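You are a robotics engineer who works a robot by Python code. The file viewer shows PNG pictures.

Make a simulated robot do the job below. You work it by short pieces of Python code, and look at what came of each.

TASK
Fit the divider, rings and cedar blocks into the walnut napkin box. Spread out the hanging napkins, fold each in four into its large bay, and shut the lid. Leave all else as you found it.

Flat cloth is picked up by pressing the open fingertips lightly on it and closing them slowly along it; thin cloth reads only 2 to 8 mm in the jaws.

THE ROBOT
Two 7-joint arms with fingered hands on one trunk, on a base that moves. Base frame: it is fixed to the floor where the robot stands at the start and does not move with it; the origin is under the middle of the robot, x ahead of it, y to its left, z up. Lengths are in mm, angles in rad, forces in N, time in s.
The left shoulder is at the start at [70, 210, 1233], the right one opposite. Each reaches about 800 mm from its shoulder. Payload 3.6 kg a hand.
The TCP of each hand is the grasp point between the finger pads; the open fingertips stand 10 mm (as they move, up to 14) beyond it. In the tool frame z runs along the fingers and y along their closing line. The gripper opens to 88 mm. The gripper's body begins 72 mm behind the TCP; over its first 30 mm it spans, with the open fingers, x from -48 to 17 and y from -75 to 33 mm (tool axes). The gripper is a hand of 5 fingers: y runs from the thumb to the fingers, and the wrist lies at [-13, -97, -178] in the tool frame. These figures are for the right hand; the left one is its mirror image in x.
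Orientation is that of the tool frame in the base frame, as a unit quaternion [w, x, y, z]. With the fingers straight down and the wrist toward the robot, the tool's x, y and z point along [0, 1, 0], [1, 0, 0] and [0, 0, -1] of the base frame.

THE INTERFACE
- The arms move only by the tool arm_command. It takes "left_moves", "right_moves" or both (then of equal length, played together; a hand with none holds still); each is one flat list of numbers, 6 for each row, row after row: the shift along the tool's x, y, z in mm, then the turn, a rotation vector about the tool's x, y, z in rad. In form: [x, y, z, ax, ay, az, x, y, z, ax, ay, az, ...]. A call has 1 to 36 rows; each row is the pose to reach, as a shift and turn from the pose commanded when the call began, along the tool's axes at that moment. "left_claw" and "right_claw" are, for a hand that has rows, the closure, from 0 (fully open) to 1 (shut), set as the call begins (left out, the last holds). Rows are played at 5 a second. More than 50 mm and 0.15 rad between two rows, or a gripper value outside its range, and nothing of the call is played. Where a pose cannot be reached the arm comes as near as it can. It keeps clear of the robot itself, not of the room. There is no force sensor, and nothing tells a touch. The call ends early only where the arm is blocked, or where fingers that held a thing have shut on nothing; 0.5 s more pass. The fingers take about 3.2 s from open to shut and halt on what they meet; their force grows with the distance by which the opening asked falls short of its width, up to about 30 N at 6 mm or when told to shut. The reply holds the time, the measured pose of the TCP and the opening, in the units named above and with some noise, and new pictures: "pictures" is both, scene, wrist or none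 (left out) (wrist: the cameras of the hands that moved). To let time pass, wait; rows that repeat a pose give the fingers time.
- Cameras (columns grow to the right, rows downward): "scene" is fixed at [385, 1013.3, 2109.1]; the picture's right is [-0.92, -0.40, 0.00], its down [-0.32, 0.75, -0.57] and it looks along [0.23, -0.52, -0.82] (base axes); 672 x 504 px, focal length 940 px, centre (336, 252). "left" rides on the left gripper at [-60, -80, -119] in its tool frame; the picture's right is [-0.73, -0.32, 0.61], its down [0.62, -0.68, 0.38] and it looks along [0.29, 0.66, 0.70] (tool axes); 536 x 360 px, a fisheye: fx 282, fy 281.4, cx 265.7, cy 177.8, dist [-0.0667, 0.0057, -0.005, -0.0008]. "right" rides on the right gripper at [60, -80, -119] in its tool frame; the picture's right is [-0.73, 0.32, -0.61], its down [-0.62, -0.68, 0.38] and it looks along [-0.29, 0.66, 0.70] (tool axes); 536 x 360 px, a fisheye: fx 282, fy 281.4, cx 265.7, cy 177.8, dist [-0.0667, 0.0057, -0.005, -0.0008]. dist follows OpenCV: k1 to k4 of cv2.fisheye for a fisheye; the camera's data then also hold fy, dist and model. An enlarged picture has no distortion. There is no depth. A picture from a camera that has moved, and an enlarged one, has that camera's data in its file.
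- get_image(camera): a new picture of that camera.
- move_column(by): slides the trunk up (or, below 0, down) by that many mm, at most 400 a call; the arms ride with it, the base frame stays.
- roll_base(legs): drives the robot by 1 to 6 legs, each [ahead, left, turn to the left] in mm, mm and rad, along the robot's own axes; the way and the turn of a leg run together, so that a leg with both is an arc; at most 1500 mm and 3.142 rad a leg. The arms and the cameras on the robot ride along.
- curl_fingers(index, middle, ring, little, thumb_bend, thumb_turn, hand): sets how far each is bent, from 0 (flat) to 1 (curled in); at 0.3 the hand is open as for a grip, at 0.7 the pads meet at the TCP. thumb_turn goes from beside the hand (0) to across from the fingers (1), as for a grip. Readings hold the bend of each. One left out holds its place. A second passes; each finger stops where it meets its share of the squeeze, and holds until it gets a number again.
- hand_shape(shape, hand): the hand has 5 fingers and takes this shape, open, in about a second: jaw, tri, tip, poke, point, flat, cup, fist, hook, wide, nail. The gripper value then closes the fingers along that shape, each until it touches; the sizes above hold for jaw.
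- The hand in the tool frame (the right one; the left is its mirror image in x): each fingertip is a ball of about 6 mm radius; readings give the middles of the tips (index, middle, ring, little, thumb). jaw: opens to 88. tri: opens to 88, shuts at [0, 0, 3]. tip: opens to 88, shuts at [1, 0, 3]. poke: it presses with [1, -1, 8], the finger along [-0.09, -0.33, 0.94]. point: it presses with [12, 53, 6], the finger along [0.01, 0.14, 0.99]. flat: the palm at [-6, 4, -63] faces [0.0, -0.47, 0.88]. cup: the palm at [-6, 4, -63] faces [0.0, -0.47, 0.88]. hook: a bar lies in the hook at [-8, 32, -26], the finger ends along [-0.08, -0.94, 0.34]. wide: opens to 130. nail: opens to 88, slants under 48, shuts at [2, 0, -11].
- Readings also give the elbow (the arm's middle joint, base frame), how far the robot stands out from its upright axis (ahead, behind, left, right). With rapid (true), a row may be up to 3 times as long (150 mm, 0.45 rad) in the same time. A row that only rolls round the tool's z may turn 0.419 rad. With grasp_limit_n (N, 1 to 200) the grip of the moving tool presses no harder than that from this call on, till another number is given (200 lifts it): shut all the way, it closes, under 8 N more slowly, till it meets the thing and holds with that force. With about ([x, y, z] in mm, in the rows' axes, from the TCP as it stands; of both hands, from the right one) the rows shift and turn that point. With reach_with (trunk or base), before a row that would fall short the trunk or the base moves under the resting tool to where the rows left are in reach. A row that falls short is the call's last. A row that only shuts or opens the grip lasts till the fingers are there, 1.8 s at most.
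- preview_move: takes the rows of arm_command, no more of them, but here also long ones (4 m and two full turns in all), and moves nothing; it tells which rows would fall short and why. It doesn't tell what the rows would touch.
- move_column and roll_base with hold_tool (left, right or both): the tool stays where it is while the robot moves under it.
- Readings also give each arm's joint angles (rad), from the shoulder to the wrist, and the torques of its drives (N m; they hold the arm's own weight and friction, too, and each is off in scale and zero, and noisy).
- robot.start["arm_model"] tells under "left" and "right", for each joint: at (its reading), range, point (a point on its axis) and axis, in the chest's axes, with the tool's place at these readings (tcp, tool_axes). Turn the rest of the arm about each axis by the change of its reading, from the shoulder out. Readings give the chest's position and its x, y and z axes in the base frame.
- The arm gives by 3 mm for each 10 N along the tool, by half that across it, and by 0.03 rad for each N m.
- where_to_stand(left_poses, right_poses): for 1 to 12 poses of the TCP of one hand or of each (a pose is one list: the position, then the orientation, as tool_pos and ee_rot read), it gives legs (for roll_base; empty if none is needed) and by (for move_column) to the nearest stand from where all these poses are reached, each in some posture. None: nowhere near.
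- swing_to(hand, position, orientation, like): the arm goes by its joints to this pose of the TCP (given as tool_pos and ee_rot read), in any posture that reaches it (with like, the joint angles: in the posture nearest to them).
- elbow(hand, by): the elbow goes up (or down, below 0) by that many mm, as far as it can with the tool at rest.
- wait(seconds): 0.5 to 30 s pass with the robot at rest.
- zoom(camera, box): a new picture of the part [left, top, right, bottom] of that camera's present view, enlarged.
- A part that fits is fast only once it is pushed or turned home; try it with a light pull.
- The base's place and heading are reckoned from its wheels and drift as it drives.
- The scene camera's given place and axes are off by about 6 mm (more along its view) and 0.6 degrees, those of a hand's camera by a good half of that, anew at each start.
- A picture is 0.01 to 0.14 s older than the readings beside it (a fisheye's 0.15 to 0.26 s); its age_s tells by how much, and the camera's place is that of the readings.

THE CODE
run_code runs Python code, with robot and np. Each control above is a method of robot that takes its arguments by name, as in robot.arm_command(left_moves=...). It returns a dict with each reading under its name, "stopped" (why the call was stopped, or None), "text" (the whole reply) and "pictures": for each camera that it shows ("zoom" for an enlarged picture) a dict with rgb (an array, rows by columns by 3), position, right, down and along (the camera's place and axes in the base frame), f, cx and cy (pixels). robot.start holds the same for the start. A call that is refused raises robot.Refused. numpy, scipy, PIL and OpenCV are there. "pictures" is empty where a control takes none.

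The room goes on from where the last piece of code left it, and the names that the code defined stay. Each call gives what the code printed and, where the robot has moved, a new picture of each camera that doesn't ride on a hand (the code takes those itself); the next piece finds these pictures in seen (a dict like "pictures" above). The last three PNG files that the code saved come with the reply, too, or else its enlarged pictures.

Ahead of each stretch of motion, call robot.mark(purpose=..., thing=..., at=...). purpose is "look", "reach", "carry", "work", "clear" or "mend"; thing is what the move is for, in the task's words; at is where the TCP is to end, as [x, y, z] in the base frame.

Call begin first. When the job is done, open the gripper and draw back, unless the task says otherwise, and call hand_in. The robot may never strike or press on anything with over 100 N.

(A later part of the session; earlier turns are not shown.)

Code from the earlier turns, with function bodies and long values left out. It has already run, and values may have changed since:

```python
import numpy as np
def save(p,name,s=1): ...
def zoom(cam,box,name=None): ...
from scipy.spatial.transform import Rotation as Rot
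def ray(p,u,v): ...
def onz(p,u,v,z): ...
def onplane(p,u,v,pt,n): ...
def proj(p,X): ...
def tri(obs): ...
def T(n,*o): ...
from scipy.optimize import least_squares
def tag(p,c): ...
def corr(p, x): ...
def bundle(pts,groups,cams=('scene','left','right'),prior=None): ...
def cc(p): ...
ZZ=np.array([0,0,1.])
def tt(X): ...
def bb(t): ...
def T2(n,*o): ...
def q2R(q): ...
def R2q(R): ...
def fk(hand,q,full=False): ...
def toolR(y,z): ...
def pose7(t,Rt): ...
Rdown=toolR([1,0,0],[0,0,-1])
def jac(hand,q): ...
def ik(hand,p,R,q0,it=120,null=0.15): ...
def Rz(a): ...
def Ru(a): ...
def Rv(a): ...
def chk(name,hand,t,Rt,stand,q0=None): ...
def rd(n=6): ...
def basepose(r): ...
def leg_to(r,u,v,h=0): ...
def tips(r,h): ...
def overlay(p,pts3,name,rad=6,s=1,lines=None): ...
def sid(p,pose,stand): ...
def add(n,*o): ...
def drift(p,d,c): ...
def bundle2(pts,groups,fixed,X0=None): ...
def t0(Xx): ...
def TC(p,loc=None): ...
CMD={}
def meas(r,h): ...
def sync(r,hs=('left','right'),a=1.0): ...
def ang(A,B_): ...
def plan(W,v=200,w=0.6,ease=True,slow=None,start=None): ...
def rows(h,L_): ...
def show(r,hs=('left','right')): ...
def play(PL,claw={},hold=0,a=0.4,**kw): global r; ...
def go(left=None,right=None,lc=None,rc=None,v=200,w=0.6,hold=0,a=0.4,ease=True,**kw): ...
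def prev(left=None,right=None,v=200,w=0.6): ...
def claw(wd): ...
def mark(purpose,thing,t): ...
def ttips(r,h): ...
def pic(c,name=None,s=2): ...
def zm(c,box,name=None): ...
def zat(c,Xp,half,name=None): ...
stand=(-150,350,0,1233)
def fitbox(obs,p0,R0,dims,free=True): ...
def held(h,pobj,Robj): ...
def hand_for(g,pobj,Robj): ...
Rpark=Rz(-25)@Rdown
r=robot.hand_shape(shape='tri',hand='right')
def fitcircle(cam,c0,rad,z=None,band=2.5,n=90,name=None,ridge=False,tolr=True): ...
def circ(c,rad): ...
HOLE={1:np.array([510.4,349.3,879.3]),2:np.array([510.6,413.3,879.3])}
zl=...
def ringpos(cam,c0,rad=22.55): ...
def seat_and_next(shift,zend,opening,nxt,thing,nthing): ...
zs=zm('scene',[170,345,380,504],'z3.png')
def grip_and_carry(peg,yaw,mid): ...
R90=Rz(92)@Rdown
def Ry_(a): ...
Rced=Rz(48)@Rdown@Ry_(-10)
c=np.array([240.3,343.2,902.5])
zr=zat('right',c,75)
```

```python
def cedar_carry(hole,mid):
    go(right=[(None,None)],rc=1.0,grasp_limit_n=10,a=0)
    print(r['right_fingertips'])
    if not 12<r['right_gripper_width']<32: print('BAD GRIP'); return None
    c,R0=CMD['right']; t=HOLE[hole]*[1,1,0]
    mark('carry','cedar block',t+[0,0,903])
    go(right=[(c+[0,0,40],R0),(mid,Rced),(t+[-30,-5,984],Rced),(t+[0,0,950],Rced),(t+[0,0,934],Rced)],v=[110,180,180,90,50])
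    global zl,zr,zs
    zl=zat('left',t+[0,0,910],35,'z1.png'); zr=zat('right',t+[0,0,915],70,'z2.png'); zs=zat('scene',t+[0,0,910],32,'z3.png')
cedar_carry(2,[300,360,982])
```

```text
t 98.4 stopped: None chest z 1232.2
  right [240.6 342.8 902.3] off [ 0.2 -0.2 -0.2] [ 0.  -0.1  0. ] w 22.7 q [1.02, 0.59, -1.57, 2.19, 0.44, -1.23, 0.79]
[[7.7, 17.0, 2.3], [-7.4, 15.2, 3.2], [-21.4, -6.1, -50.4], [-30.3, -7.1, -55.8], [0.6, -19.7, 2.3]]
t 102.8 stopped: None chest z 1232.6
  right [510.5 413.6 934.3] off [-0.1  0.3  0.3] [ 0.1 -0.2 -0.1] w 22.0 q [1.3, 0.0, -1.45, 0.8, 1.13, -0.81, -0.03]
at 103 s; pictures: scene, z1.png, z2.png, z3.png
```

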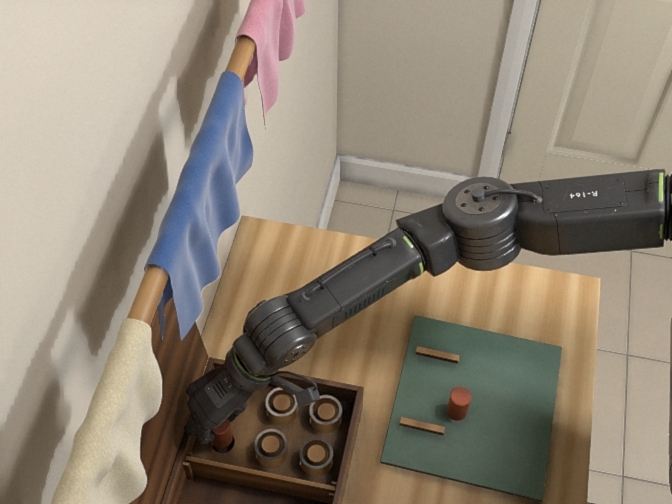

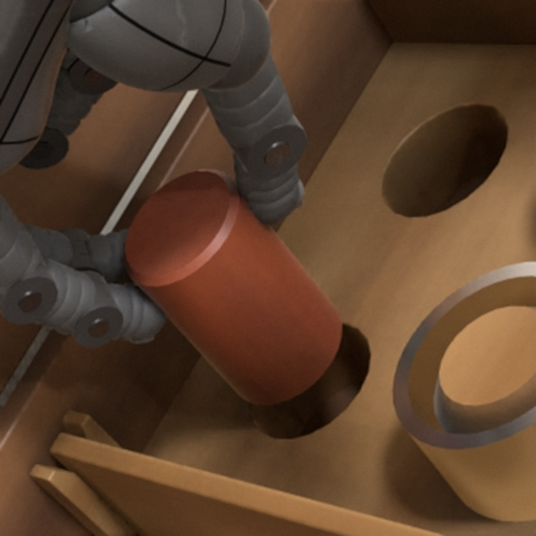

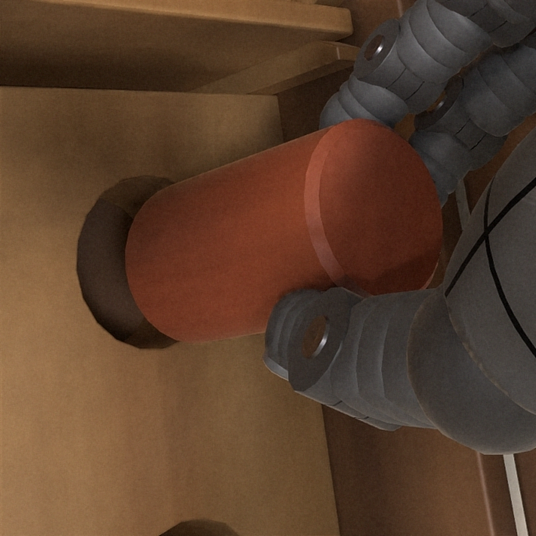

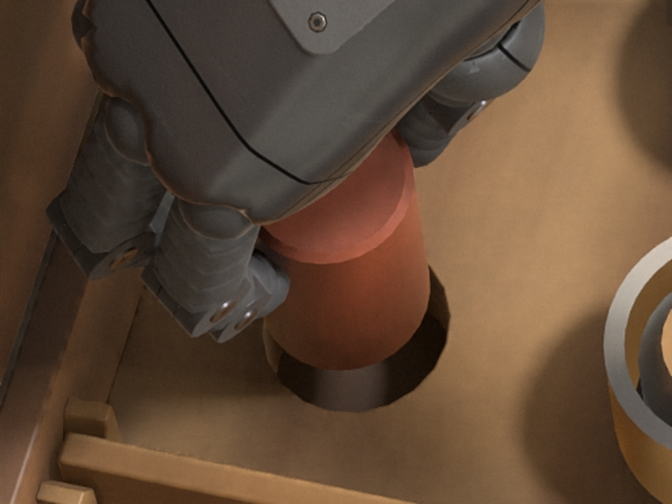

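```python
def arc(cam,uv,z,rad,c0):
    Q=np.array([onz(cam,u,v,z) for u,v in uv]); s=least_squares(lambda x:np.hypot(Q[:,0]-x[0],Q[:,1]-x[1])-rad,np.array(c0[:2],float)); return s.x,round(float(np.abs(s.fun).max()),1)
h=HOLE[2]
for z in [887,889]:
    print(z,'scene',arc(zs,[(270,335),(290,358),(330,370),(380,362),(415,335),(429,295)],z,15,h),
     'right',arc(zr,[(160,192),(135,222),(126,265),(137,305),(165,333),(200,340)],z,15,h),
     'left',arc(zl,[(250,403),(285,401),(320,375),(341,335)],z,15,h))
print('hole scene',arc(zs,[(267,350),(290,390),(340,411),(400,398),(440,360),(449,315)],879.3,16.4,h),'right',arc(zr,[(160,178),(120,180),(90,210),(77,260),(90,315),(135,348)],879.3,16.4,h),'left',arc(zl,[(256,425),(285,438),(330,425),(365,380),(368,340),(345,323)],879.3,16.4,h))
print('top scene',arc(zs,[(414,190),(395,235),(350,260),(300,262),(268,245)],937.5,15,h),'left',arc(zl,[(128,250),(140,282),(175,286),(215,258),(238,205)],937.5,15,h),'right',arc(zr,[(335,127),(312,160),(305,210),(318,262),(345,293)],937.5,15,h))
```

```text
887 scene (array([512.6, 410.9]), 0.2) right (array([512.3, 413.7]), 0.2) left (array([514.6, 414.4]), 0.2)
889 scene (array([512.2, 411.7]), 0.2) right (array([511. , 413.6]), 0.2) left (array([512.6, 415.4]), 0.2)
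hole scene (array([510.5, 413.3]), 0.2) right (array([508. , 415.2]), 0.4) left (array([509.8, 416.5]), 0.5)
top scene (array([510.1, 412.9]), 0.3) left (array([510.4, 417. ]), 0.8) right (array([510.1, 415.4]), 0.3)
at 103 s; pictures: none, as the robot has not moved
```

```python
def cedar_in(bot,top,zend=903.5):
    p0,R0=CMD['right']; d=np.array(bot)-np.array(top)
    dR=Rot.from_rotvec([-d[1]/49,d[0]/49,0]).as_matrix(); p1=p0-[top[0],top[1],0]
    go(right=[(p1-[0,0,2],dR@R0),([p1[0],p1[1],zend],dR@R0)],v=[12,35],w=0.2,a=0)
    return zend
cedar_in([2.3,-1.4],[0.3,0.0])
zl=zat('left',h+[0,0,20],35,'z1.png'); zr=zat('right',h+[0,0,15],70,'z2.png')
```

```text
t 104.7 stopped: None chest z 1232.6
  right [510.2 413.3 903.5] off [-0.1 -0.1 -0. ] [-0.3  0.1  0.1] w 22.0 q [1.24, -0.06, -1.41, 0.65, 1.2, -0.77, -0.16]
at 105 s; pictures: scene, z1.png, z2.png
```

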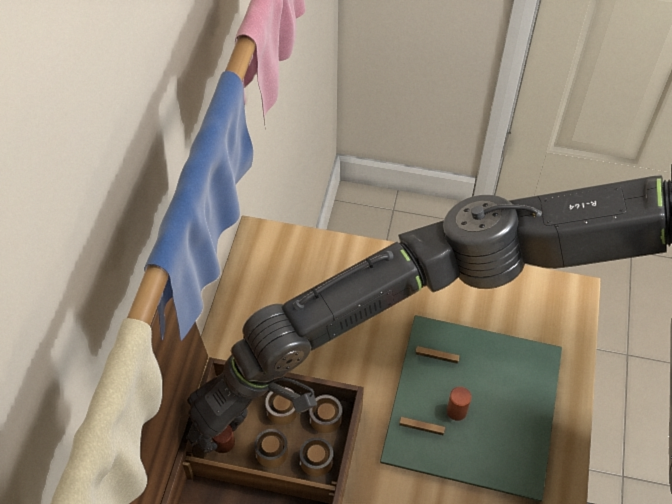

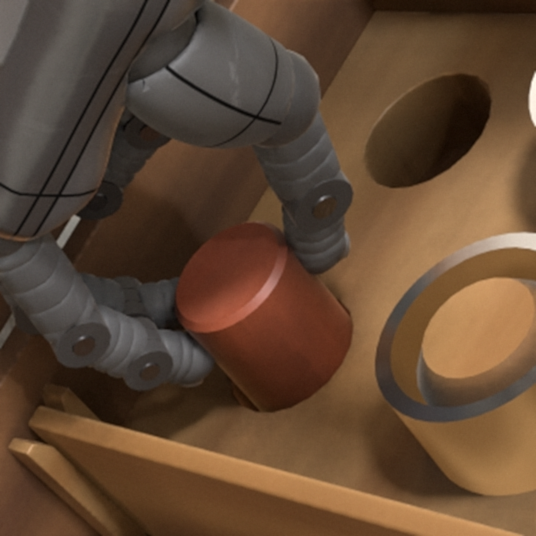

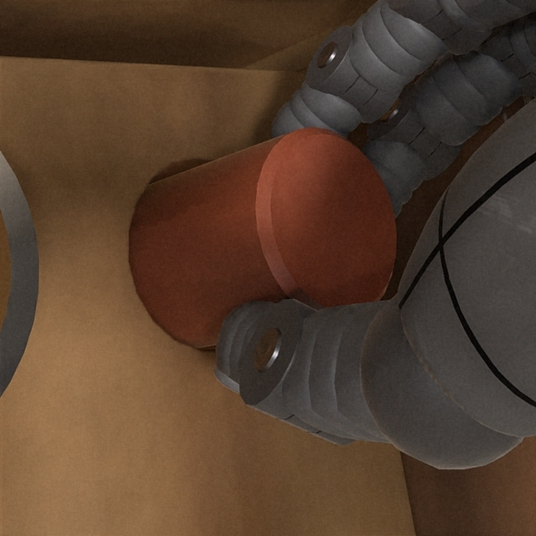

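```python
p0,R0=CMD['right']
PL=plan({'right':[(p0+[-2,-2,45],R0)]},v=90); PL['right']=[CMD['right']]*2+PL['right']
c=np.array([194.3,287.8,902.5]); Rc2=Rz(62)@Rdown@Ry_(-10)
mark('reach','cedar block',c)
play(PL,{'right':claw(34)})
go(right=[([350,340,962],Rced),(c+[14,3,45],Rc2),(c+[0,0,20],Rc2),(c,Rc2)],rc=claw(46),v=[200,200,120,70])
zq=zm('scene',[170,345,380,504],'z0.png')
zr=zat('right',c,75); overlay(zr,ttips(r,'right'),'z2.png',lines=[circ([195.7,287.4,907.3],15)])
```

```text
t 107.5 stopped: None chest z 1233.1
  right [508.3 411.2 948.3] off [ 0.1 -0.2 -0.2] [-0.3  0.1 -0. ] w 34.1 q [1.32, 0.02, -1.44, 0.81, 1.2, -0.84, -0.06]
t 111.5 stopped: None chest z 1232.5
  right [194.7 287.  902.1] off [ 0.4 -0.8 -0.4] [0.2 0.2 0.1] w 44.4 q [1.07, 0.87, -1.68, 2.38, 0.5, -0.98, 0.58]
at 111 s; pictures: scene, z0.png, z2.png
```

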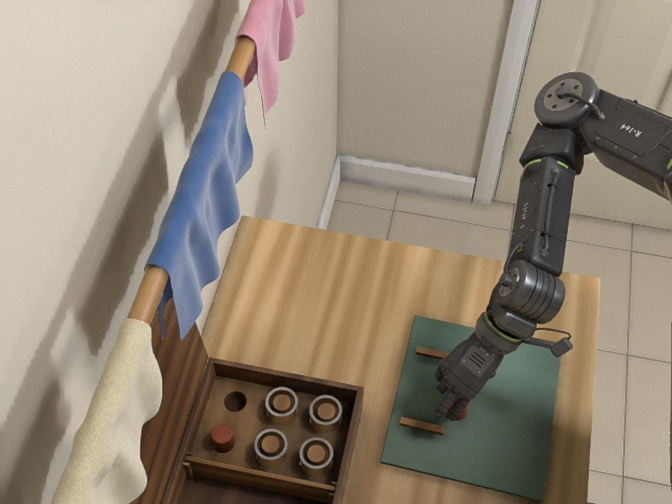

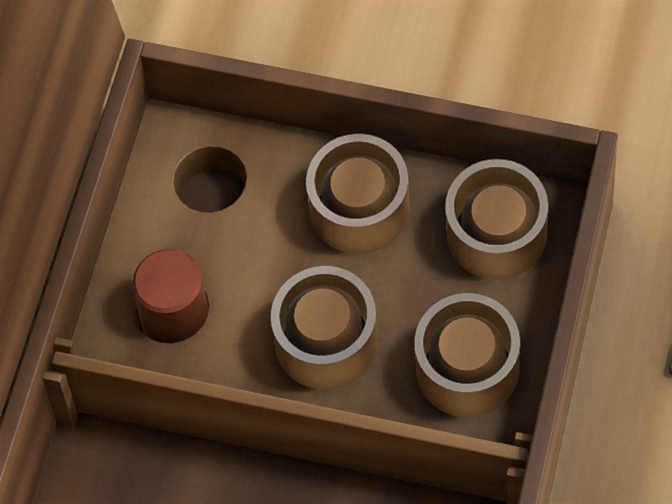

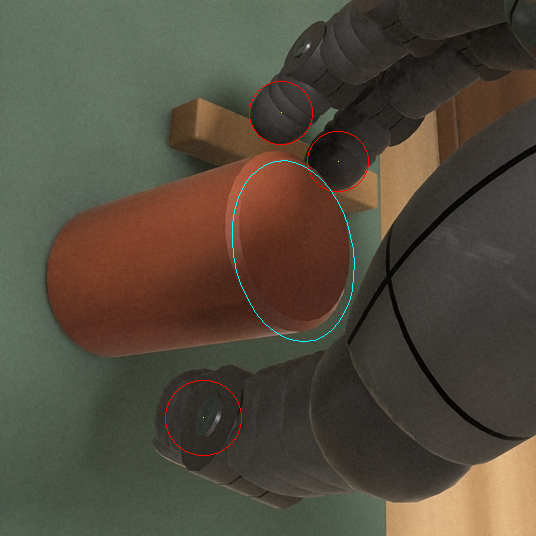

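```python
cedar_carry(1,[285,305,982])
```

```text
t 113.3 stopped: None chest z 1232.5
  right [194.8 287.1 902.2] off [ 0.4 -0.4 -0.1] [0.1 0.1 0.1] w 22.4 q [1.07, 0.87, -1.68, 2.38, 0.5, -0.98, 0.58]
[[7.4, 17.5, 4.3], [-6.7, 15.6, 2.5], [-20.7, -6.3, -51.4], [-30.3, -5.8, -55.5], [0.2, -19.9, 1.5]]
t 117.9 stopped: None chest z 1233.1
  right [510.1 349.1 935. ] off [-0.3 -0.2  1. ] [-0.   0.  -0.1] w 21.1 q [1.29, 0.2, -1.46, 1.0, 1.16, -0.82, -0.04]
at 118 s; pictures: scene, z1.png, z2.png, z3.png
```

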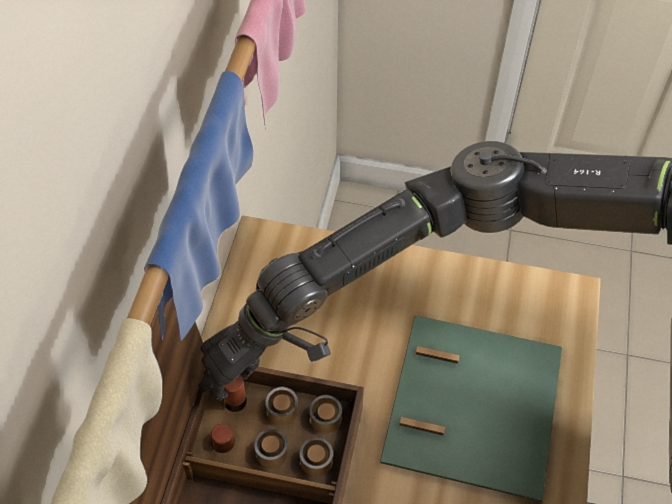

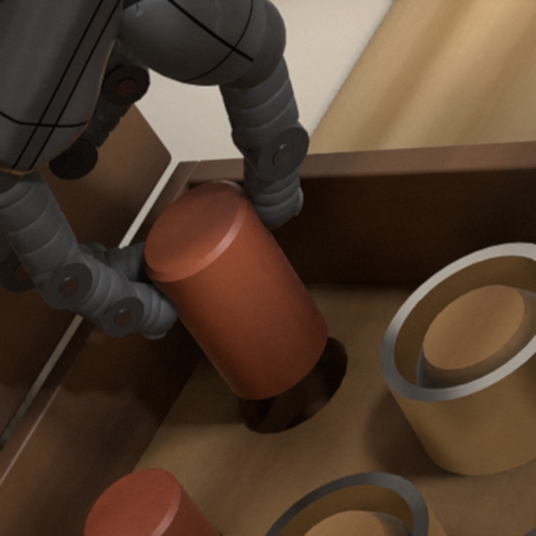

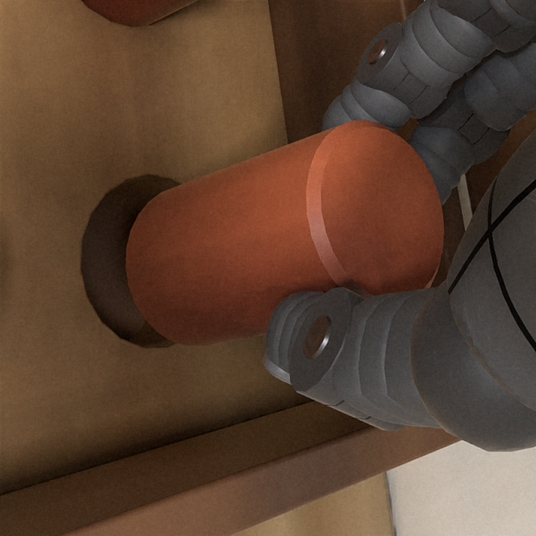

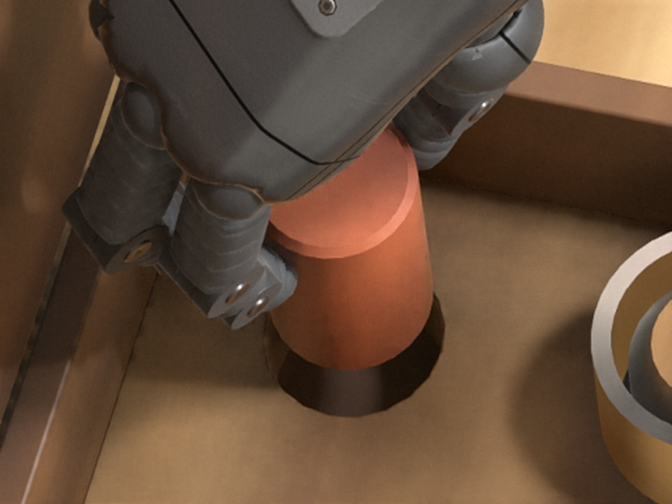

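```python
h=HOLE[1]; z=890
bs=arc(zs,[(276,330),(297,356),(340,370),(385,361),(418,335),(433,295)],z,15,h); br=arc(zr,[(162,192),(137,220),(126,265),(137,308),(165,337),(200,344)],z,15,h)
hs_=arc(zs,[(268,360),(295,398),(345,417),(400,404),(435,365),(445,325)],879.3,16.4,h); hr=arc(zr,[(160,176),(125,179),(93,210),(80,260),(93,315),(138,347)],879.3,16.4,h)
ts=arc(zs,[(419,180),(400,228),(355,256),(305,256),(273,238)],938.5,15,h); tr=arc(zr,[(337,127),(313,160),(307,210),(320,262),(347,293)],938.5,15,h)
print(bs,hs_,ts,br,hr,tr)
bot=0.5*(bs[0]-hs_[0]+br[0]-hr[0]); top=0.5*(ts[0]-hs_[0]+tr[0]-hr[0]); print(bot,top)
if np.linalg.norm(bot)<5:
    cedar_in(bot,top)
    zl=zat('left',h+[0,0,20],35,'z1.png'); zr=zat('right',h+[0,0,15],70,'z2.png')
```

```text
(array([510.9, 346.7]), 0.2) (array([510.3, 349.3]), 0.2) (array([509.4, 348.5]), 0.1) (array([509.5, 348.6]), 0.2) (array([507.8, 350.8]), 0.4) (array([509.2, 350.9]), 0.3)
[ 1.2 -2.4] [ 0.2 -0.3]
t 120.1 stopped: None chest z 1233.1
  right [510.5 349.5 903.5] off [ 0.4 -0.   0. ] [-0.2 -0.3 -0. ] w 21.8 q [1.23, 0.18, -1.44, 0.92, 1.18, -0.74, -0.11]
at 120 s; pictures: scene, z1.png, z2.png
```

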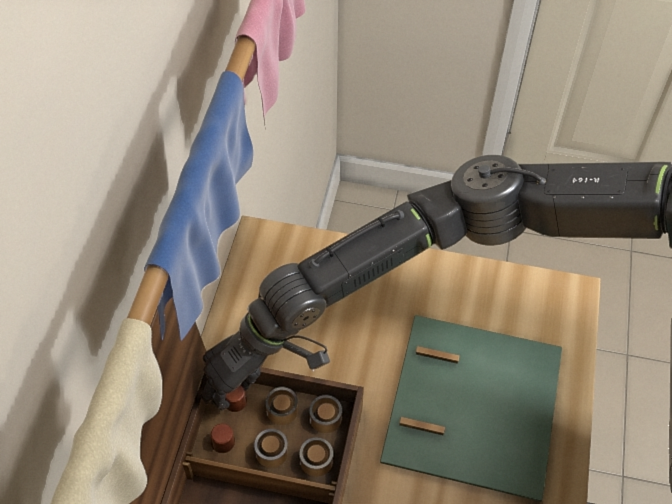

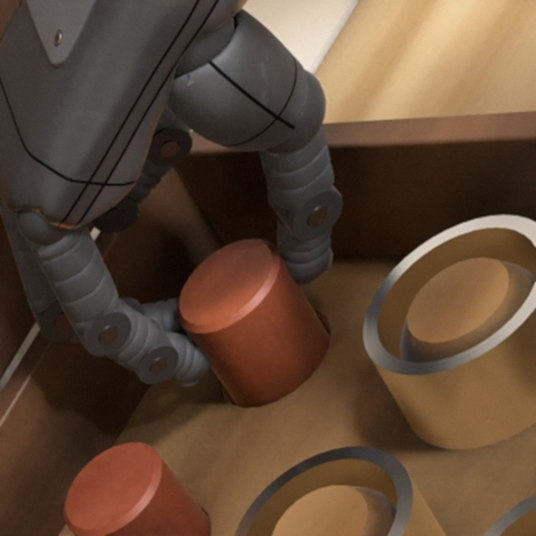

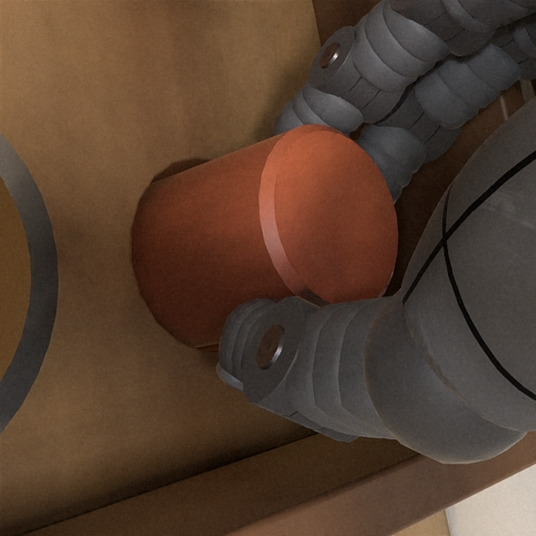

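```python
MIR=np.diag([1,-1,1.])
def mir(R): return MIR@R@np.diag([-1,1,1.])
def Rrail(phi=40,roll=30):
    f=np.radians(phi); return Ru(roll)@toolR([np.sin(f),-np.cos(f),0],[np.cos(f),np.sin(f),0])
def Rlay(psi=55,e=45):
    d=np.array([np.cos(np.radians(psi)),np.sin(np.radians(psi)),0]); e=np.radians(e)
    return toolR(-np.sin(e)*d-np.cos(e)*ZZ,np.cos(e)*d-np.sin(e)*ZZ)
print(Rrail(),Rlay(),np.degrees(ang(Rrail(),Rlay())))
qR=np.array(r['right_joint angles']); qL=np.array(r['left_joint angles'])
def track(hand,seq,stand,q,n=6,verbose=True):
    "follow poses with a continuous posture"
    u,v,h,zc=stand; Rb=Rz(h); out=[]
    for i,(name,t,Rt) in enumerate(seq):
        worst=9;we=0
        for s in (np.linspace(0,1,n+1)[1:] if i else [1]):
            if i:
                t0_,R0_=np.array(seq[i-1][1],float),seq[i-1][2]; ts=t0_+s*(np.array(t)-t0_); Rs=Rot.from_rotvec(s*Rot.from_matrix(Rt@R0_.T).as_rotvec()).as_matrix()@R0_
            else: ts,Rs=np.array(t,float),Rt
            q,err,m,el=ik(hand,Rb.T@(ts-[u,v,zc]),Rb.T@Rs,q,it=45); worst=min(worst,m); we=max(we,err)
        if verbose: print(f'  {hand:5s} {name:9s} err {we:5.1f} margin {worst:.2f}/{m:.2f}',np.round(q,2).tolist(),np.round(el+[0,0,zc]).tolist())
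    return q
for st in [(-240,490,0,1233),(-240,490,0,1300)]:
    print(st)
    track('right',[('now',[420,490,950],Rced),('rail',[497,245,1285],Rrail()),('pull',[260,245,1300],Rv(30)@Rrail()),('over',[300,415,1150],Rv(-20)@Rlay()),('lay',[35,415,872],Rlay()),('pinch',[35,425,852],Rdown),('fold',[280,425,865],Rdown),('bay',[500,520,880],Rz(30)@Rdown)],st,qR)
    track('left',[('now',[200,730,1070],Rpark),('rail',[500,455,1290],mir(Rrail())),('pull',[260,455,1300],mir(Rv(30)@Rrail())),('over',[300,680,1150],mir(Rv(-20)@Rlay())),('lay',[35,680,872],mir(Rlay())),('pinch',[35,675,852],Rdown),('fold',[280,675,865],Rdown),('bay',[500,620,880],Rz(-30)@Rdown)],st,qL)
```

```text
[[ 0.   0.6  0.8]
 [-0.5 -0.7  0.6]
 [ 0.9 -0.4  0.3]] [[ 0.8 -0.4  0.4]
 [-0.6 -0.6  0.6]
 [-0.  -0.7 -0.7]] 87.50502476447053
(-240, 490, 0, 1233)
  right now       err   0.0 margin 0.56/0.56 [1.3, 0.23, -1.44, 1.05, 1.14, -0.85, -0.0] [364.0, -253.0, 1156.0]
  right rail      err   0.0 margin 0.64/0.64 [0.87, 0.23, -0.07, 1.51, 0.25, -0.78, 2.12] [316.0, -282.0, 1064.0]
  right pull      err  23.1 margin 0.00/0.00 [1.42, 1.26, -0.83, 2.34, 1.06, -1.41, 3.0] [185.0, -498.0, 1235.0]
  right over      err 161.6 margin 0.00/0.00 [1.68, 0.68, -1.43, 1.96, 1.34, -1.41, 3.0] [322.0, -384.0, 1265.0]
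  right lay       err 361.5 margin 0.00/0.00 [-0.07, 0.49, -0.74, 2.51, 0.3, -1.41, 3.0] [69.0, -339.0, 952.0]
  right pinch     err 257.1 margin 0.00/0.00 [1.69, -0.18, -2.57, 2.42, 0.52, -1.41, 2.96] [368.0, -143.0, 1245.0]
  right fold      err   5.0 margin 0.00/0.28 [1.36, 0.49, -1.93, 1.77, 0.57, -1.14, 1.67] [344.0, -332.0, 1164.0]
  right bay       err  83.6 margin 0.06/0.31 [1.22, -0.1, -1.61, 0.39, 1.48, -0.64, -0.03] [352.0, -154.0, 1129.0]
  left  now       err   0.0 margin 0.23/0.23 [1.48, 1.38, -1.42, 2.28, 1.28, -1.06, 0.55] [155.0, 503.0, 1231.0]
  left  rail      err   0.0 margin 0.20/0.20 [1.03, -0.2, -0.46, 1.24, -0.49, -0.84, 2.74] [337.0, 134.0, 1104.0]
  left  pull      err 314.1 margin 0.00/0.00 [0.71, -0.4, -0.46, 2.13, -0.88, -1.41, 1.87] [270.0, 77.0, 1041.0]
  left  over      err 844.1 margin 0.00/0.00 [1.43, -0.4, 0.6, 2.26, -1.99, -1.41, 1.01] [357.0, 103.0, 1217.0]
  left  lay       err 846.7 margin 0.00/0.00 [-0.15, -0.4, 0.29, 2.51, -0.6, -1.41, 1.22] [53.0, 97.0, 947.0]
  left  pinch     err 286.3 margin 0.00/0.00 [-0.68, 0.33, -0.18, 2.51, -0.1, -1.21, 0.4] [-92.0, 302.0, 988.0]
  left  fold      err   0.0 margin 0.03/0.21 [0.62, 0.78, -0.97, 1.87, 0.41, -1.2, 0.97] [218.0, 406.0, 1052.0]
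  left  bay       err  35.2 margin 0.33/0.37 [1.2, 0.15, -1.28, 0.41, 1.48, -0.73, -0.43] [358.0, 227.0, 1130.0]
(-240, 490, 0, 1300)
  right now       err   0.0 margin 0.56/0.56 [1.18, 0.16, -1.43, 0.91, 1.09, -0.74, -0.08] [354.0, -234.0, 1187.0]
  right rail      err   0.0 margin 0.55/0.55 [0.74, 0.15, 0.03, 1.5, 0.27, -0.65, 1.98] [293.0, -259.0, 1095.0]
  right pull      err  12.0 margin 0.00/0.00 [0.81, 1.18, -0.4, 2.43, 0.83, -1.41, 3.0] [179.0, -492.0, 1231.0]
  right over      err 188.1 margin 0.00/0.00 [1.26, 0.64, -1.15, 2.02, 1.02, -1.41, 3.0] [321.0, -375.0, 1232.0]
  right lay       err 303.5 margin 0.00/0.00 [-0.17, 0.48, -0.73, 2.32, 0.23, -1.41, 3.0] [41.0, -336.0, 1019.0]
  right pinch     err 146.8 margin 0.00/0.00 [1.39, 0.01, -2.57, 2.22, 0.33, -1.41, 2.73] [366.0, -200.0, 1221.0]
  right fold      err  27.3 margin 0.00/0.30 [1.05, 0.47, -1.72, 1.6, 0.38, -1.11, 1.53] [314.0, -326.0, 1154.0]
  right bay       err  94.6 margin 0.14/0.14 [1.12, -0.18, -1.7, 0.17, 1.75, -0.51, -0.27] [334.0, -129.0, 1168.0]
  left  now       err   0.0 margin 0.25/0.25 [1.3, 1.37, -1.47, 2.27, 1.07, -0.92, 0.6] [156.0, 502.0, 1280.0]
  left  rail      err   0.0 margin 0.16/0.16 [0.88, -0.24, -0.4, 1.23, -0.64, -0.7, 2.78] [312.0, 124.0, 1133.0]
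  left  pull      err 189.2 margin 0.00/0.00 [0.46, -0.4, -0.54, 2.19, -0.78, -1.41, 2.02] [213.0, 75.0, 1064.0]
  left  over      err 780.7 margin 0.00/0.00 [1.08, -0.4, 0.38, 2.29, -1.69, -1.41, 1.09] [334.0, 98.0, 1191.0]
  left  lay       err 754.4 margin 0.00/0.00 [-0.5, 0.48, -0.14, 2.36, 0.4, -1.41, 2.63] [-38.0, 345.0, 1046.0]
  left  pinch     err   6.9 margin 0.00/0.19 [-0.04, 1.02, -1.09, 2.32, -0.28, -1.19, 1.43] [74.0, 456.0, 1118.0]
  left  fold      err   0.0 margin 0.24/0.38 [0.57, 0.73, -1.05, 1.7, 0.31, -1.03, 1.01] [213.0, 393.0, 1102.0]
  left  bay       err  76.0 margin 0.09/0.39 [1.08, 0.16, -1.34, 0.43, 1.54, -0.6, -0.45] [342.0, 228.0, 1161.0]
at 120 s; pictures: none, as the robot has not moved
```

```python
def RP(el,yaw=0,roll=0):
    "right hand, palm-down family; el = elevation of tool z"
    e=np.radians(el); return Rz(yaw)@Ru(roll)@toolR([-np.sin(e),0,np.cos(e)],[np.cos(e),0,np.sin(e)])
def best(hand,t,Rt,stand,n=14,seed=0,branch=None):
    u,v,h,zc=stand; Rb=Rz(h); p=Rb.T@(np.array(t,float)-[u,v,zc]); R=Rb.T@Rt; rg=np.random.default_rng(seed); out=[]
    for i in range(n):
        s=[rg.uniform(0,1.5),rg.uniform(0,1),rg.uniform(-1.8,0.2),1.4,rg.uniform(-1,2),(branch or rg.choice([-1,1]))*0.8,rg.uniform(-1,2)]
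        q,err,m,el=ik(hand,p,R,s,it=60)
        if branch is None or q[5]*branch>0: out.append((m-err,q,err,m,el))
    out.sort(key=lambda a:-a[0]); return out[0][1:] if out else (np.zeros(7),99,0,np.zeros(3))
for st in [(-150,350,0,1233),(-150,350,0,1150),(-207,350,0,1150),(-207,490,0,1150),(-207,490,0,1080)]:
    for el in [25,35,45]:
        o=[]
        for hand,t,R_ in [('right',[497,247,1285],RP(el)),('left',[500,453,1290],mir(RP(el)))]:
            q,err,m,e_=best(hand,t,R_,st,n=5,branch=1); o.append(f'{hand} err {err:.0f} m {m:.2f} {np.round(q,2).tolist()}')
        print(st,el,*o)
```

```text
(-150, 350, 0, 1233) 25 right err 0 m 0.43 [0.65, 0.03, -0.35, 1.48, 0.58, 0.63, -0.61] left err 0 m 0.44 [0.66, 0.04, -0.34, 1.47, 0.58, 0.63, -0.6]
(-150, 350, 0, 1233) 35 right err 0 m 0.44 [0.73, 0.04, -0.39, 1.28, 0.45, 0.91, -0.46] left err 0 m 0.45 [0.74, 0.04, -0.38, 1.27, 0.46, 0.9, -0.45]
(-150, 350, 0, 1233) 45 right err 0 m 0.25 [0.8, -0.12, -0.14, 1.03, 0.05, 1.17, -0.2] left err 0 m 0.25 [0.81, -0.12, -0.13, 1.02, 0.04, 1.16, -0.19]
(-150, 350, 0, 1150) 25 right err 0 m 0.37 [0.78, -0.03, -0.28, 1.54, 0.66, 0.42, -0.73] left err 0 m 0.38 [0.79, -0.02, -0.27, 1.53, 0.66, 0.42, -0.72]
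(-150, 350, 0, 1150) 35 right err 0 m 0.43 [0.85, 0.03, -0.36, 1.37, 0.54, 0.71, -0.55] left err 0 m 0.44 [0.86, 0.04, -0.36, 1.36, 0.54, 0.71, -0.54]
(-150, 350, 0, 1150) 45 right err 0 m 0.42 [0.93, 0.02, -0.38, 1.15, 0.41, 0.99, -0.41] left err 0 m 0.42 [0.95, 0.02, -0.38, 1.13, 0.41, 0.99, -0.4]
(-207, 350, 0, 1150) 25 right err 0 m 0.40 [0.96, -0.0, -0.34, 1.21, 0.63, 0.59, -0.59] left err 0 m 0.41 [0.97, 0.0, -0.33, 1.19, 0.63, 0.59, -0.58]
(-207, 350, 0, 1150) 35 right err 0 m 0.40 [1.04, -0.0, -0.39, 0.97, 0.5, 0.89, -0.42] left err 0 m 0.40 [1.06, 0.0, -0.39, 0.95, 0.5, 0.89, -0.4]
(-207, 350, 0, 1150) 45 right err 0 m 0.18 [1.18, -0.19, 0.07, 0.58, -0.12, 1.24, -0.13] left err 0 m 0.16 [1.21, -0.19, 0.1, 0.54, -0.14, 1.25, -0.12]
(-207, 490, 0, 1150) 25 right err 0 m 0.67 [0.92, 0.27, -0.24, 1.26, 0.56, 0.54, -0.27] left err 0 m 0.17 [1.14, -0.23, -0.54, 0.85, 0.8, 0.83, -0.79]
(-207, 490, 0, 1150) 35 right err 0 m 0.58 [1.0, 0.2, -0.21, 1.03, 0.34, 0.84, -0.09] left err 0 m 0.09 [1.31, -0.31, -0.48, 0.4, 0.55, 1.18, -0.52]
(-207, 490, 0, 1150) 45 right err 0 m 0.23 [1.14, 0.11, -0.1, 0.68, 0.13, 1.19, 0.03] left err 31 m 0.00 [1.39, -0.38, 0.05, 0.17, -0.06, 1.41, -0.38]
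(-207, 490, 0, 1080) 25 right err 0 m 0.66 [1.06, 0.26, -0.24, 1.25, 0.64, 0.42, -0.34] left err 0 m 0.16 [1.27, -0.25, -0.5, 0.83, 0.88, 0.73, -0.87]
(-207, 490, 0, 1080) 35 right err 0 m 0.65 [1.13, 0.25, -0.29, 1.04, 0.5, 0.72, -0.18] left err 0 m 0.09 [1.42, -0.31, -0.48, 0.42, 0.62, 1.06, -0.56]
(-207, 490, 0, 1080) 45 right err 0 m 0.37 [1.24, 0.12, -0.1, 0.72, 0.14, 1.05, 0.02] left err 29 m 0.03 [1.51, -0.37, -0.16, 0.18, 0.19, 1.3, -0.41]
at 120 s; pictures: none, as the robot has not moved
```

```python
EL=38
p0,R0=CMD['right']
W={'right':[(p0+[-3,-2,48],R0),([440,300,1040],RP(-50,25)),([440,255,1130],RP(-5,5)),([478,247,1212],RP(EL))],
   'left':[(None,None),([350,530,1090],mir(RP(-55,15))),([420,470,1150],mir(RP(-5,5))),([482,453,1218],mir(RP(EL)))]}
PL=plan(W,v=[90,200,200,160],w=0.68)
PL={h:[CMD[h]]*2+PL[h] for h in PL}; print(len(PL['left']))
g=robot.preview_move(**{h+'_moves':rows(h,PL[h][:36]) for h in PL}); print(g['text'])
```

```text
31
every row is in reach
left fingertips at the last pose, as now bent (base frame): [[698.0, 608.0, 1231.0], [696.0, 622.0, 1231.0], [690.0, 635.0, 1230.0], [678.0, 644.0, 1224.0], [714.0, 616.0, 1208.0]]
right fingertips at the last pose, as now bent (base frame): [[734.0, 417.0, 1228.0], [736.0, 404.0, 1227.0], [707.0, 383.0, 1175.0], [705.0, 372.0, 1172.0], [756.0, 415.0, 1198.0]]
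at 120 s; pictures: scene
```

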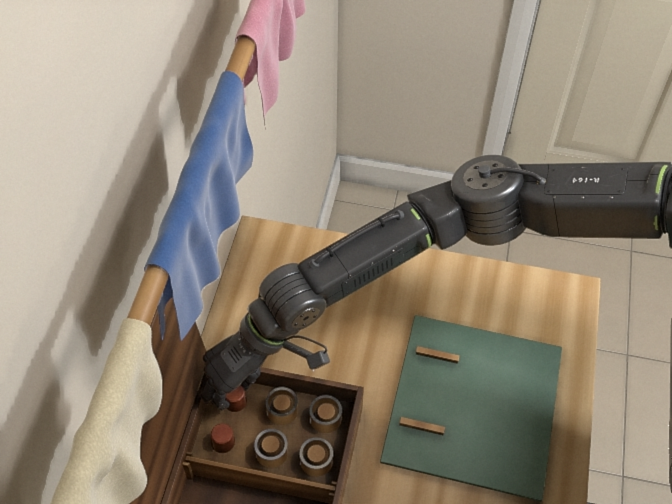

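```python
mark('reach','blue napkin',[497,247,1285])
play(PL,{'right':claw(32),'left':claw(32)})
print(r['left_elbow'],r['right_elbow'])
pl=pic('left','z1.png'); pr=pic('right','z2.png'); zq=zm('scene',[130,150,380,504],'z3.png')
```

```text
t 128.5 stopped: None chest z 1232.9
  right [ 477.9  247.6 1211.7] off [-0.1  0.6 -0.3] [-0.1 -0.3  0.2] w 31.5 q [0.81, 0.24, -0.86, 1.14, -2.28, -1.32, 2.52]
  left [ 482.1  453.2 1218.2] off [0.1 0.2 0.2] [-0.2  0.2 -0.1] w 33.0 q [0.87, 0.29, -0.95, 1.15, -2.16, -1.35, 2.48]
[345.0, 711.0, 1051.0] [449.0, 184.0, 1038.0]
at 128 s; pictures: scene, z1.png, z2.png, z3.png
```

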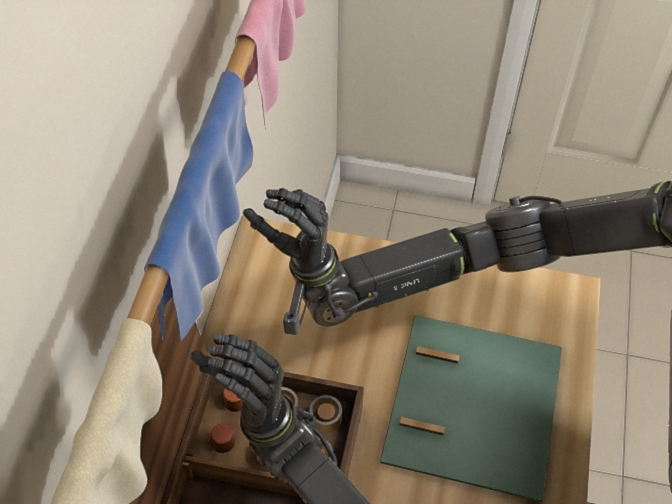

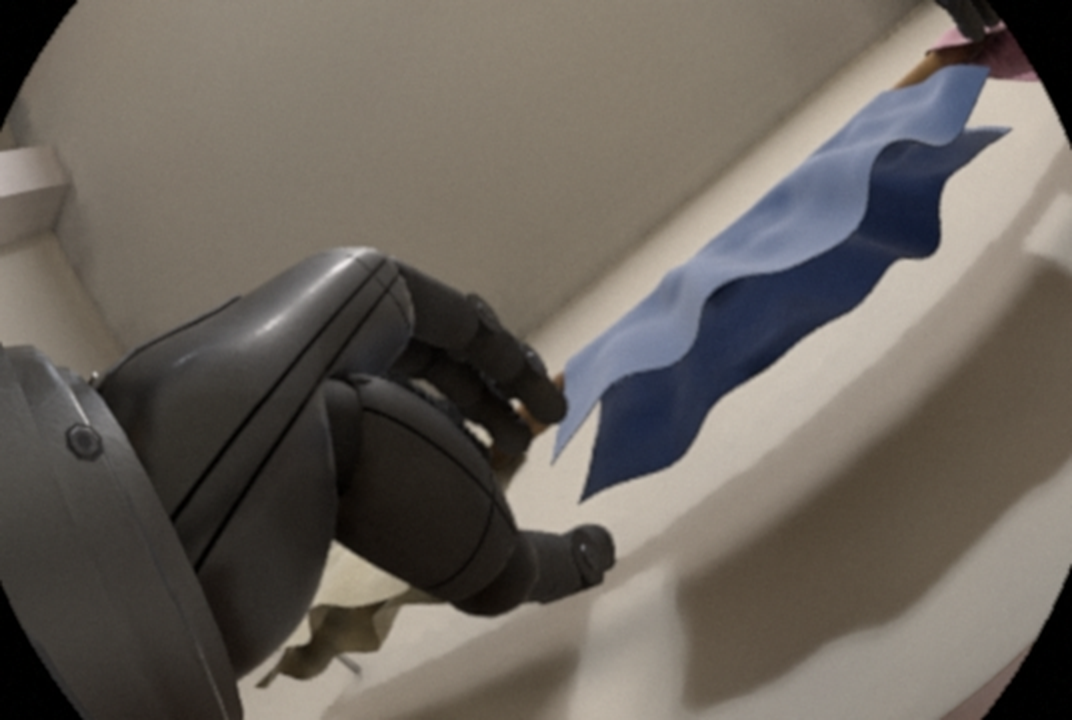

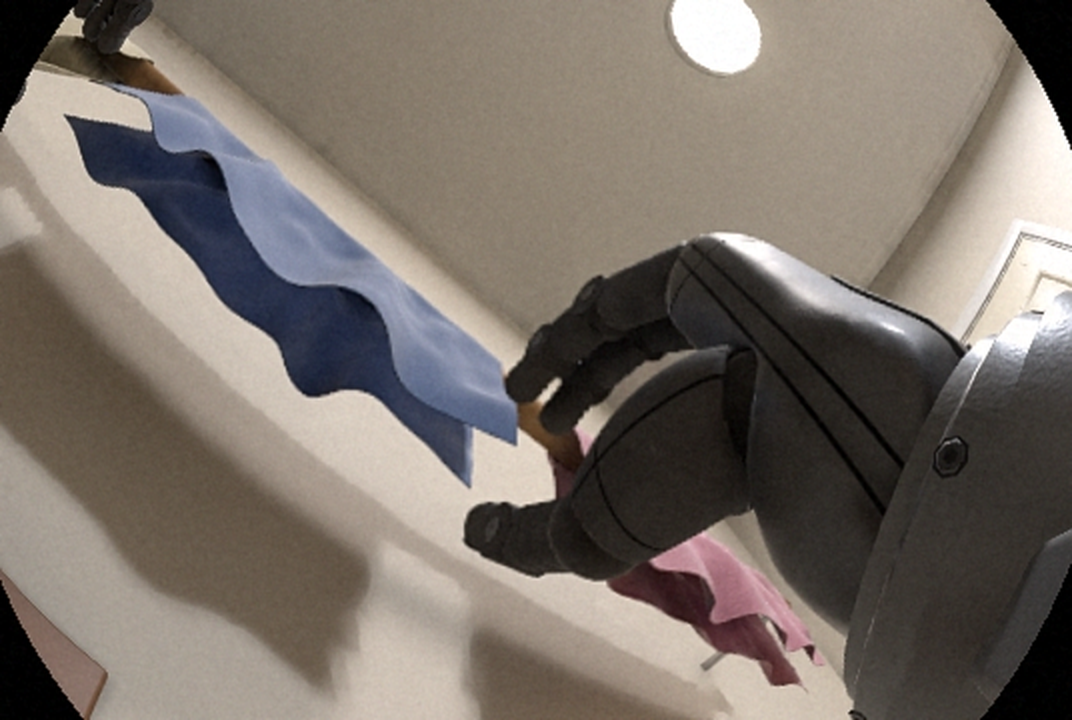

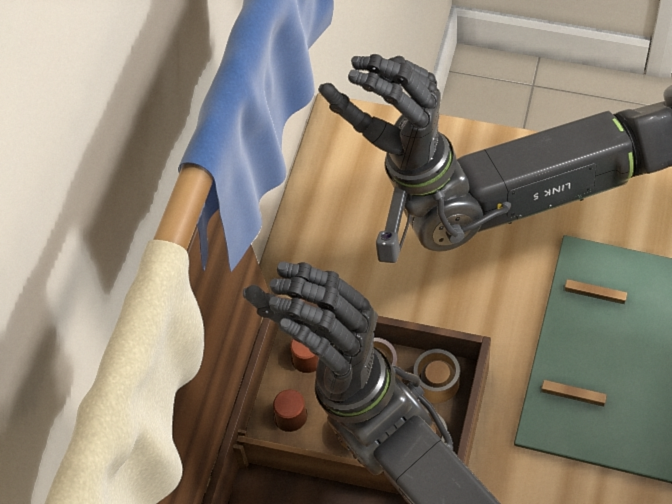

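```python
def H(p,u,v): return (p,u/2,v/2)
FL=tri([H(pl,552,465),H(pr,92,80),(zq,231,271)]); BL=tri([H(pl,580,503),H(pr,64,114),(zq,204,270)])
FR=tri([H(pl,988,68),H(pr,516,445)]); BR=tri([H(pl,1011,129),H(pr,470,488)])
print('FL',FL,'BL',BL,'\nFR',FR,'BR',BR)
hemL=[(552,465),(572,436),(597,402),(612,381),(640,371),(670,364),(692,345),(703,305),(720,284),(760,273),(800,264),(835,245),(860,222),(870,175),(885,147),(915,140),(945,145),(965,126),(988,68)]
hemR=[(516,445),(480,430),(440,412),(405,385),(388,345),(378,310),(355,290),(320,286),(285,278),(255,248),(232,205),(220,165),(205,152),(180,154),(158,142),(150,105),(125,91),(92,80)]
for zz in [1262,1267,1272]:
    a=np.array([onz(pl,u/2,v/2,zz) for u,v in hemL]); b=np.array([onz(pr,u/2,v/2,zz) for u,v in hemR])
    print(zz,np.linalg.norm(np.diff(a,axis=0),axis=1).sum(),np.linalg.norm(np.diff(b,axis=0),axis=1).sum())
print('front L',[onz(pl,u/2,v/2,FL[0][2])[:2] for u,v in hemL[:6]])
print('back L',[onz(pl,u/2,v/2,BL[0][2])[:2] for u,v in [(580,503),(610,485),(645,474),(675,463),(697,435)]])
print('front R',[onz(pr,u/2,v/2,FR[0][2])[:2] for u,v in hemR[:6]])
print('back R',[onz(pr,u/2,v/2,BR[0][2])[:2] for u,v in [(470,488),(440,462),(405,425),(375,397),(345,392)]])
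print('tips L',ttips(r,'left'),'\nR',ttips(r,'right'))
```

```text
FL (array([ 499.1,  477. , 1274.1]), [0.4, 1.4, 1.5]) BL (array([ 518.5,  479.5, 1271.7]), [1.0, 2.3, 1.9]) 
FR (array([ 492. ,  229.7, 1265.5]), [0.5, 0.5]) BR (array([ 523.8,  225.3, 1278.9]), [0.5, 0.5])
1262 257.26349123975115 255.63794796806846
1267 264.6128531221576 262.4009379332786
1272 271.96221500456414 269.16392789848874
front L [array([498.7, 477. ]), array([494.3, 463.1]), array([489.9, 447.3]), array([487.2, 438.1]), array([490.8, 428.2]), array([495.8, 418.4])]
back L [array([517.5, 479. ]), array([518.5, 464.9]), array([523.4, 451.8]), array([527.1, 440.4]), array([523.2, 427.2])]
front R [array([492.5, 229.7]), array([496.7, 244.3]), array([500.9, 260.4]), array([501.2, 276.9]), array([493.6, 291.2]), array([486.1, 302.1])]
back R [array([524.3, 225.2]), array([522.8, 242.8]), array([519.2, 264.1]), array([517.8, 280.7]), array([524.3, 291.2])]
tips L [[ 470.8  447.1 1237.7]
 [ 470.4  462.3 1236.8]
 [ 468.   476.6 1236.4]
 [ 458.7  488.2 1230.5]
 [ 497.6  453.5 1201.5]] 
R [[ 468.   255.4 1230.7]
 [ 466.   239.5 1231. ]
 [ 445.7  226.8 1179.4]
 [ 441.8  217.  1173.7]
 [ 494.3  247.7 1195.2]]
at 128 s; pictures: none, as the robot has not moved
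```

```python
gl=np.array([490.5,459,1296.]); gr=np.array([493,248,1288.])
go(left=[(gl-[1,0,50],None),(gl,None)],right=[(gr-[1,0,50],None),(gr,None)],v=[90,60])
pl=zat('left',gl,70,'z1.png'); pr=zat('right',gr,70,'z2.png'); zq=zm('scene',[130,130,320,380],'z3.png')
```

```text
t 130.8 stopped: None chest z 1234.1
  left [ 490.4  459.3 1296.1] off [-0.1  0.3  0.1] [-0.2  0.1 -0. ] w 33.0 q [0.92, 0.3, -0.83, 1.27, -2.15, -1.15, 2.44]
  right [ 492.8  248.  1288.4] off [-0.2 -0.   0.4] [-0.1 -0.2  0.1] w 31.5 q [0.92, 0.25, -0.82, 1.21, -2.21, -1.16, 2.47]
at 131 s; pictures: scene, z1.png, z2.png, z3.png
```

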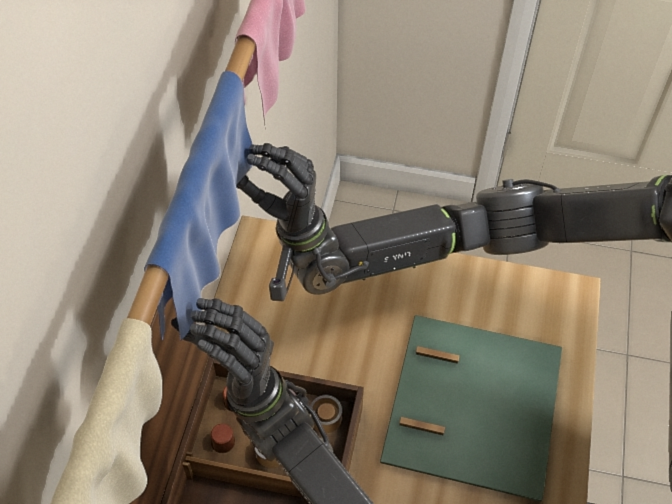

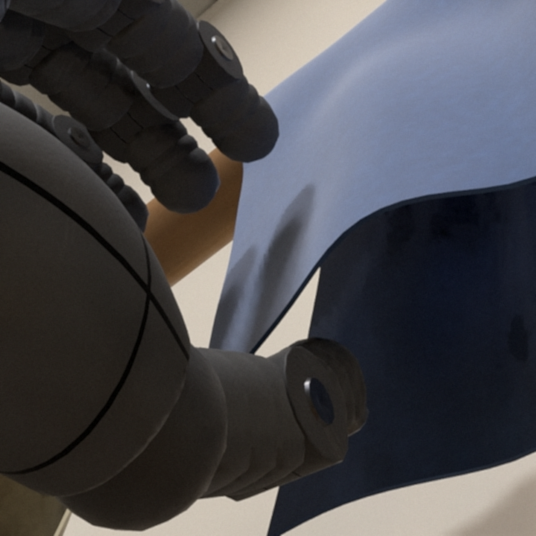

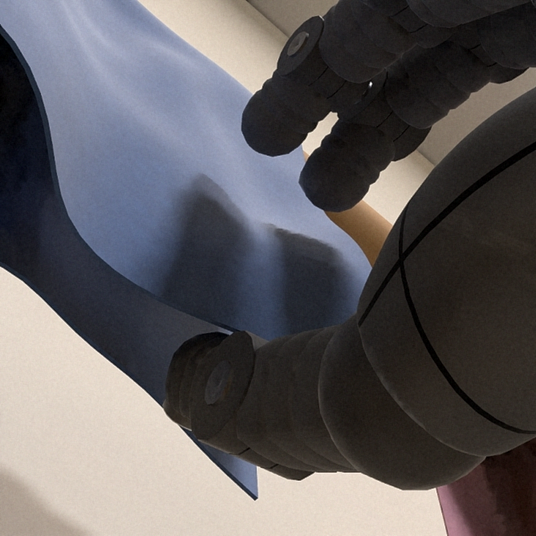

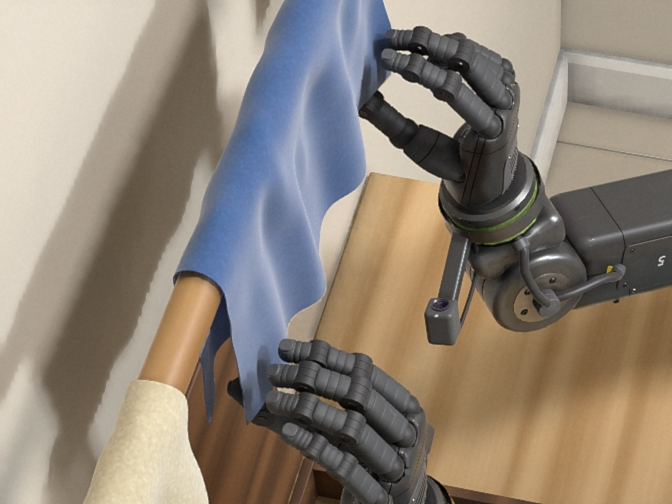

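```python
go(left=[(None,None)],right=[(None,None)],lc=1.0,rc=1.0,grasp_limit_n=30,a=0)
print(r['left_fingertips'],r['right_fingertips'])
pl=zat('left',gl,70,'z1.png'); pr=zat('right',gr,70,'z2.png'); zq=zm('scene',[130,130,320,380],'z3.png')
```

```text
t 133.4 stopped: None chest z 1234.1
  left [ 490.4  459.2 1296. ] off [-0.1  0.  -0. ] [-0.   0.1 -0.1] w 0.0 q [0.92, 0.3, -0.83, 1.27, -2.15, -1.15, 2.44]
  right [ 492.8  248.  1288.3] off [-0.1 -0.   0.1] [-0.1 -0.   0.1] w 0.0 q [0.92, 0.25, -0.82, 1.21, -2.21, -1.16, 2.47]
[[-7.2, 4.8, 4.0], [9.0, -3.0, 2.4], [23.1, -2.7, 0.0], [34.6, 1.0, -10.3], [-0.5, 0.3, 2.3]] [[9.0, 0.8, 2.9], [-6.6, -1.4, 2.8], [-21.3, -6.5, -52.8], [-29.8, -6.9, -57.4], [0.9, -3.8, 3.9]]
at 134 s; pictures: scene, z1.png, z2.png, z3.png
```

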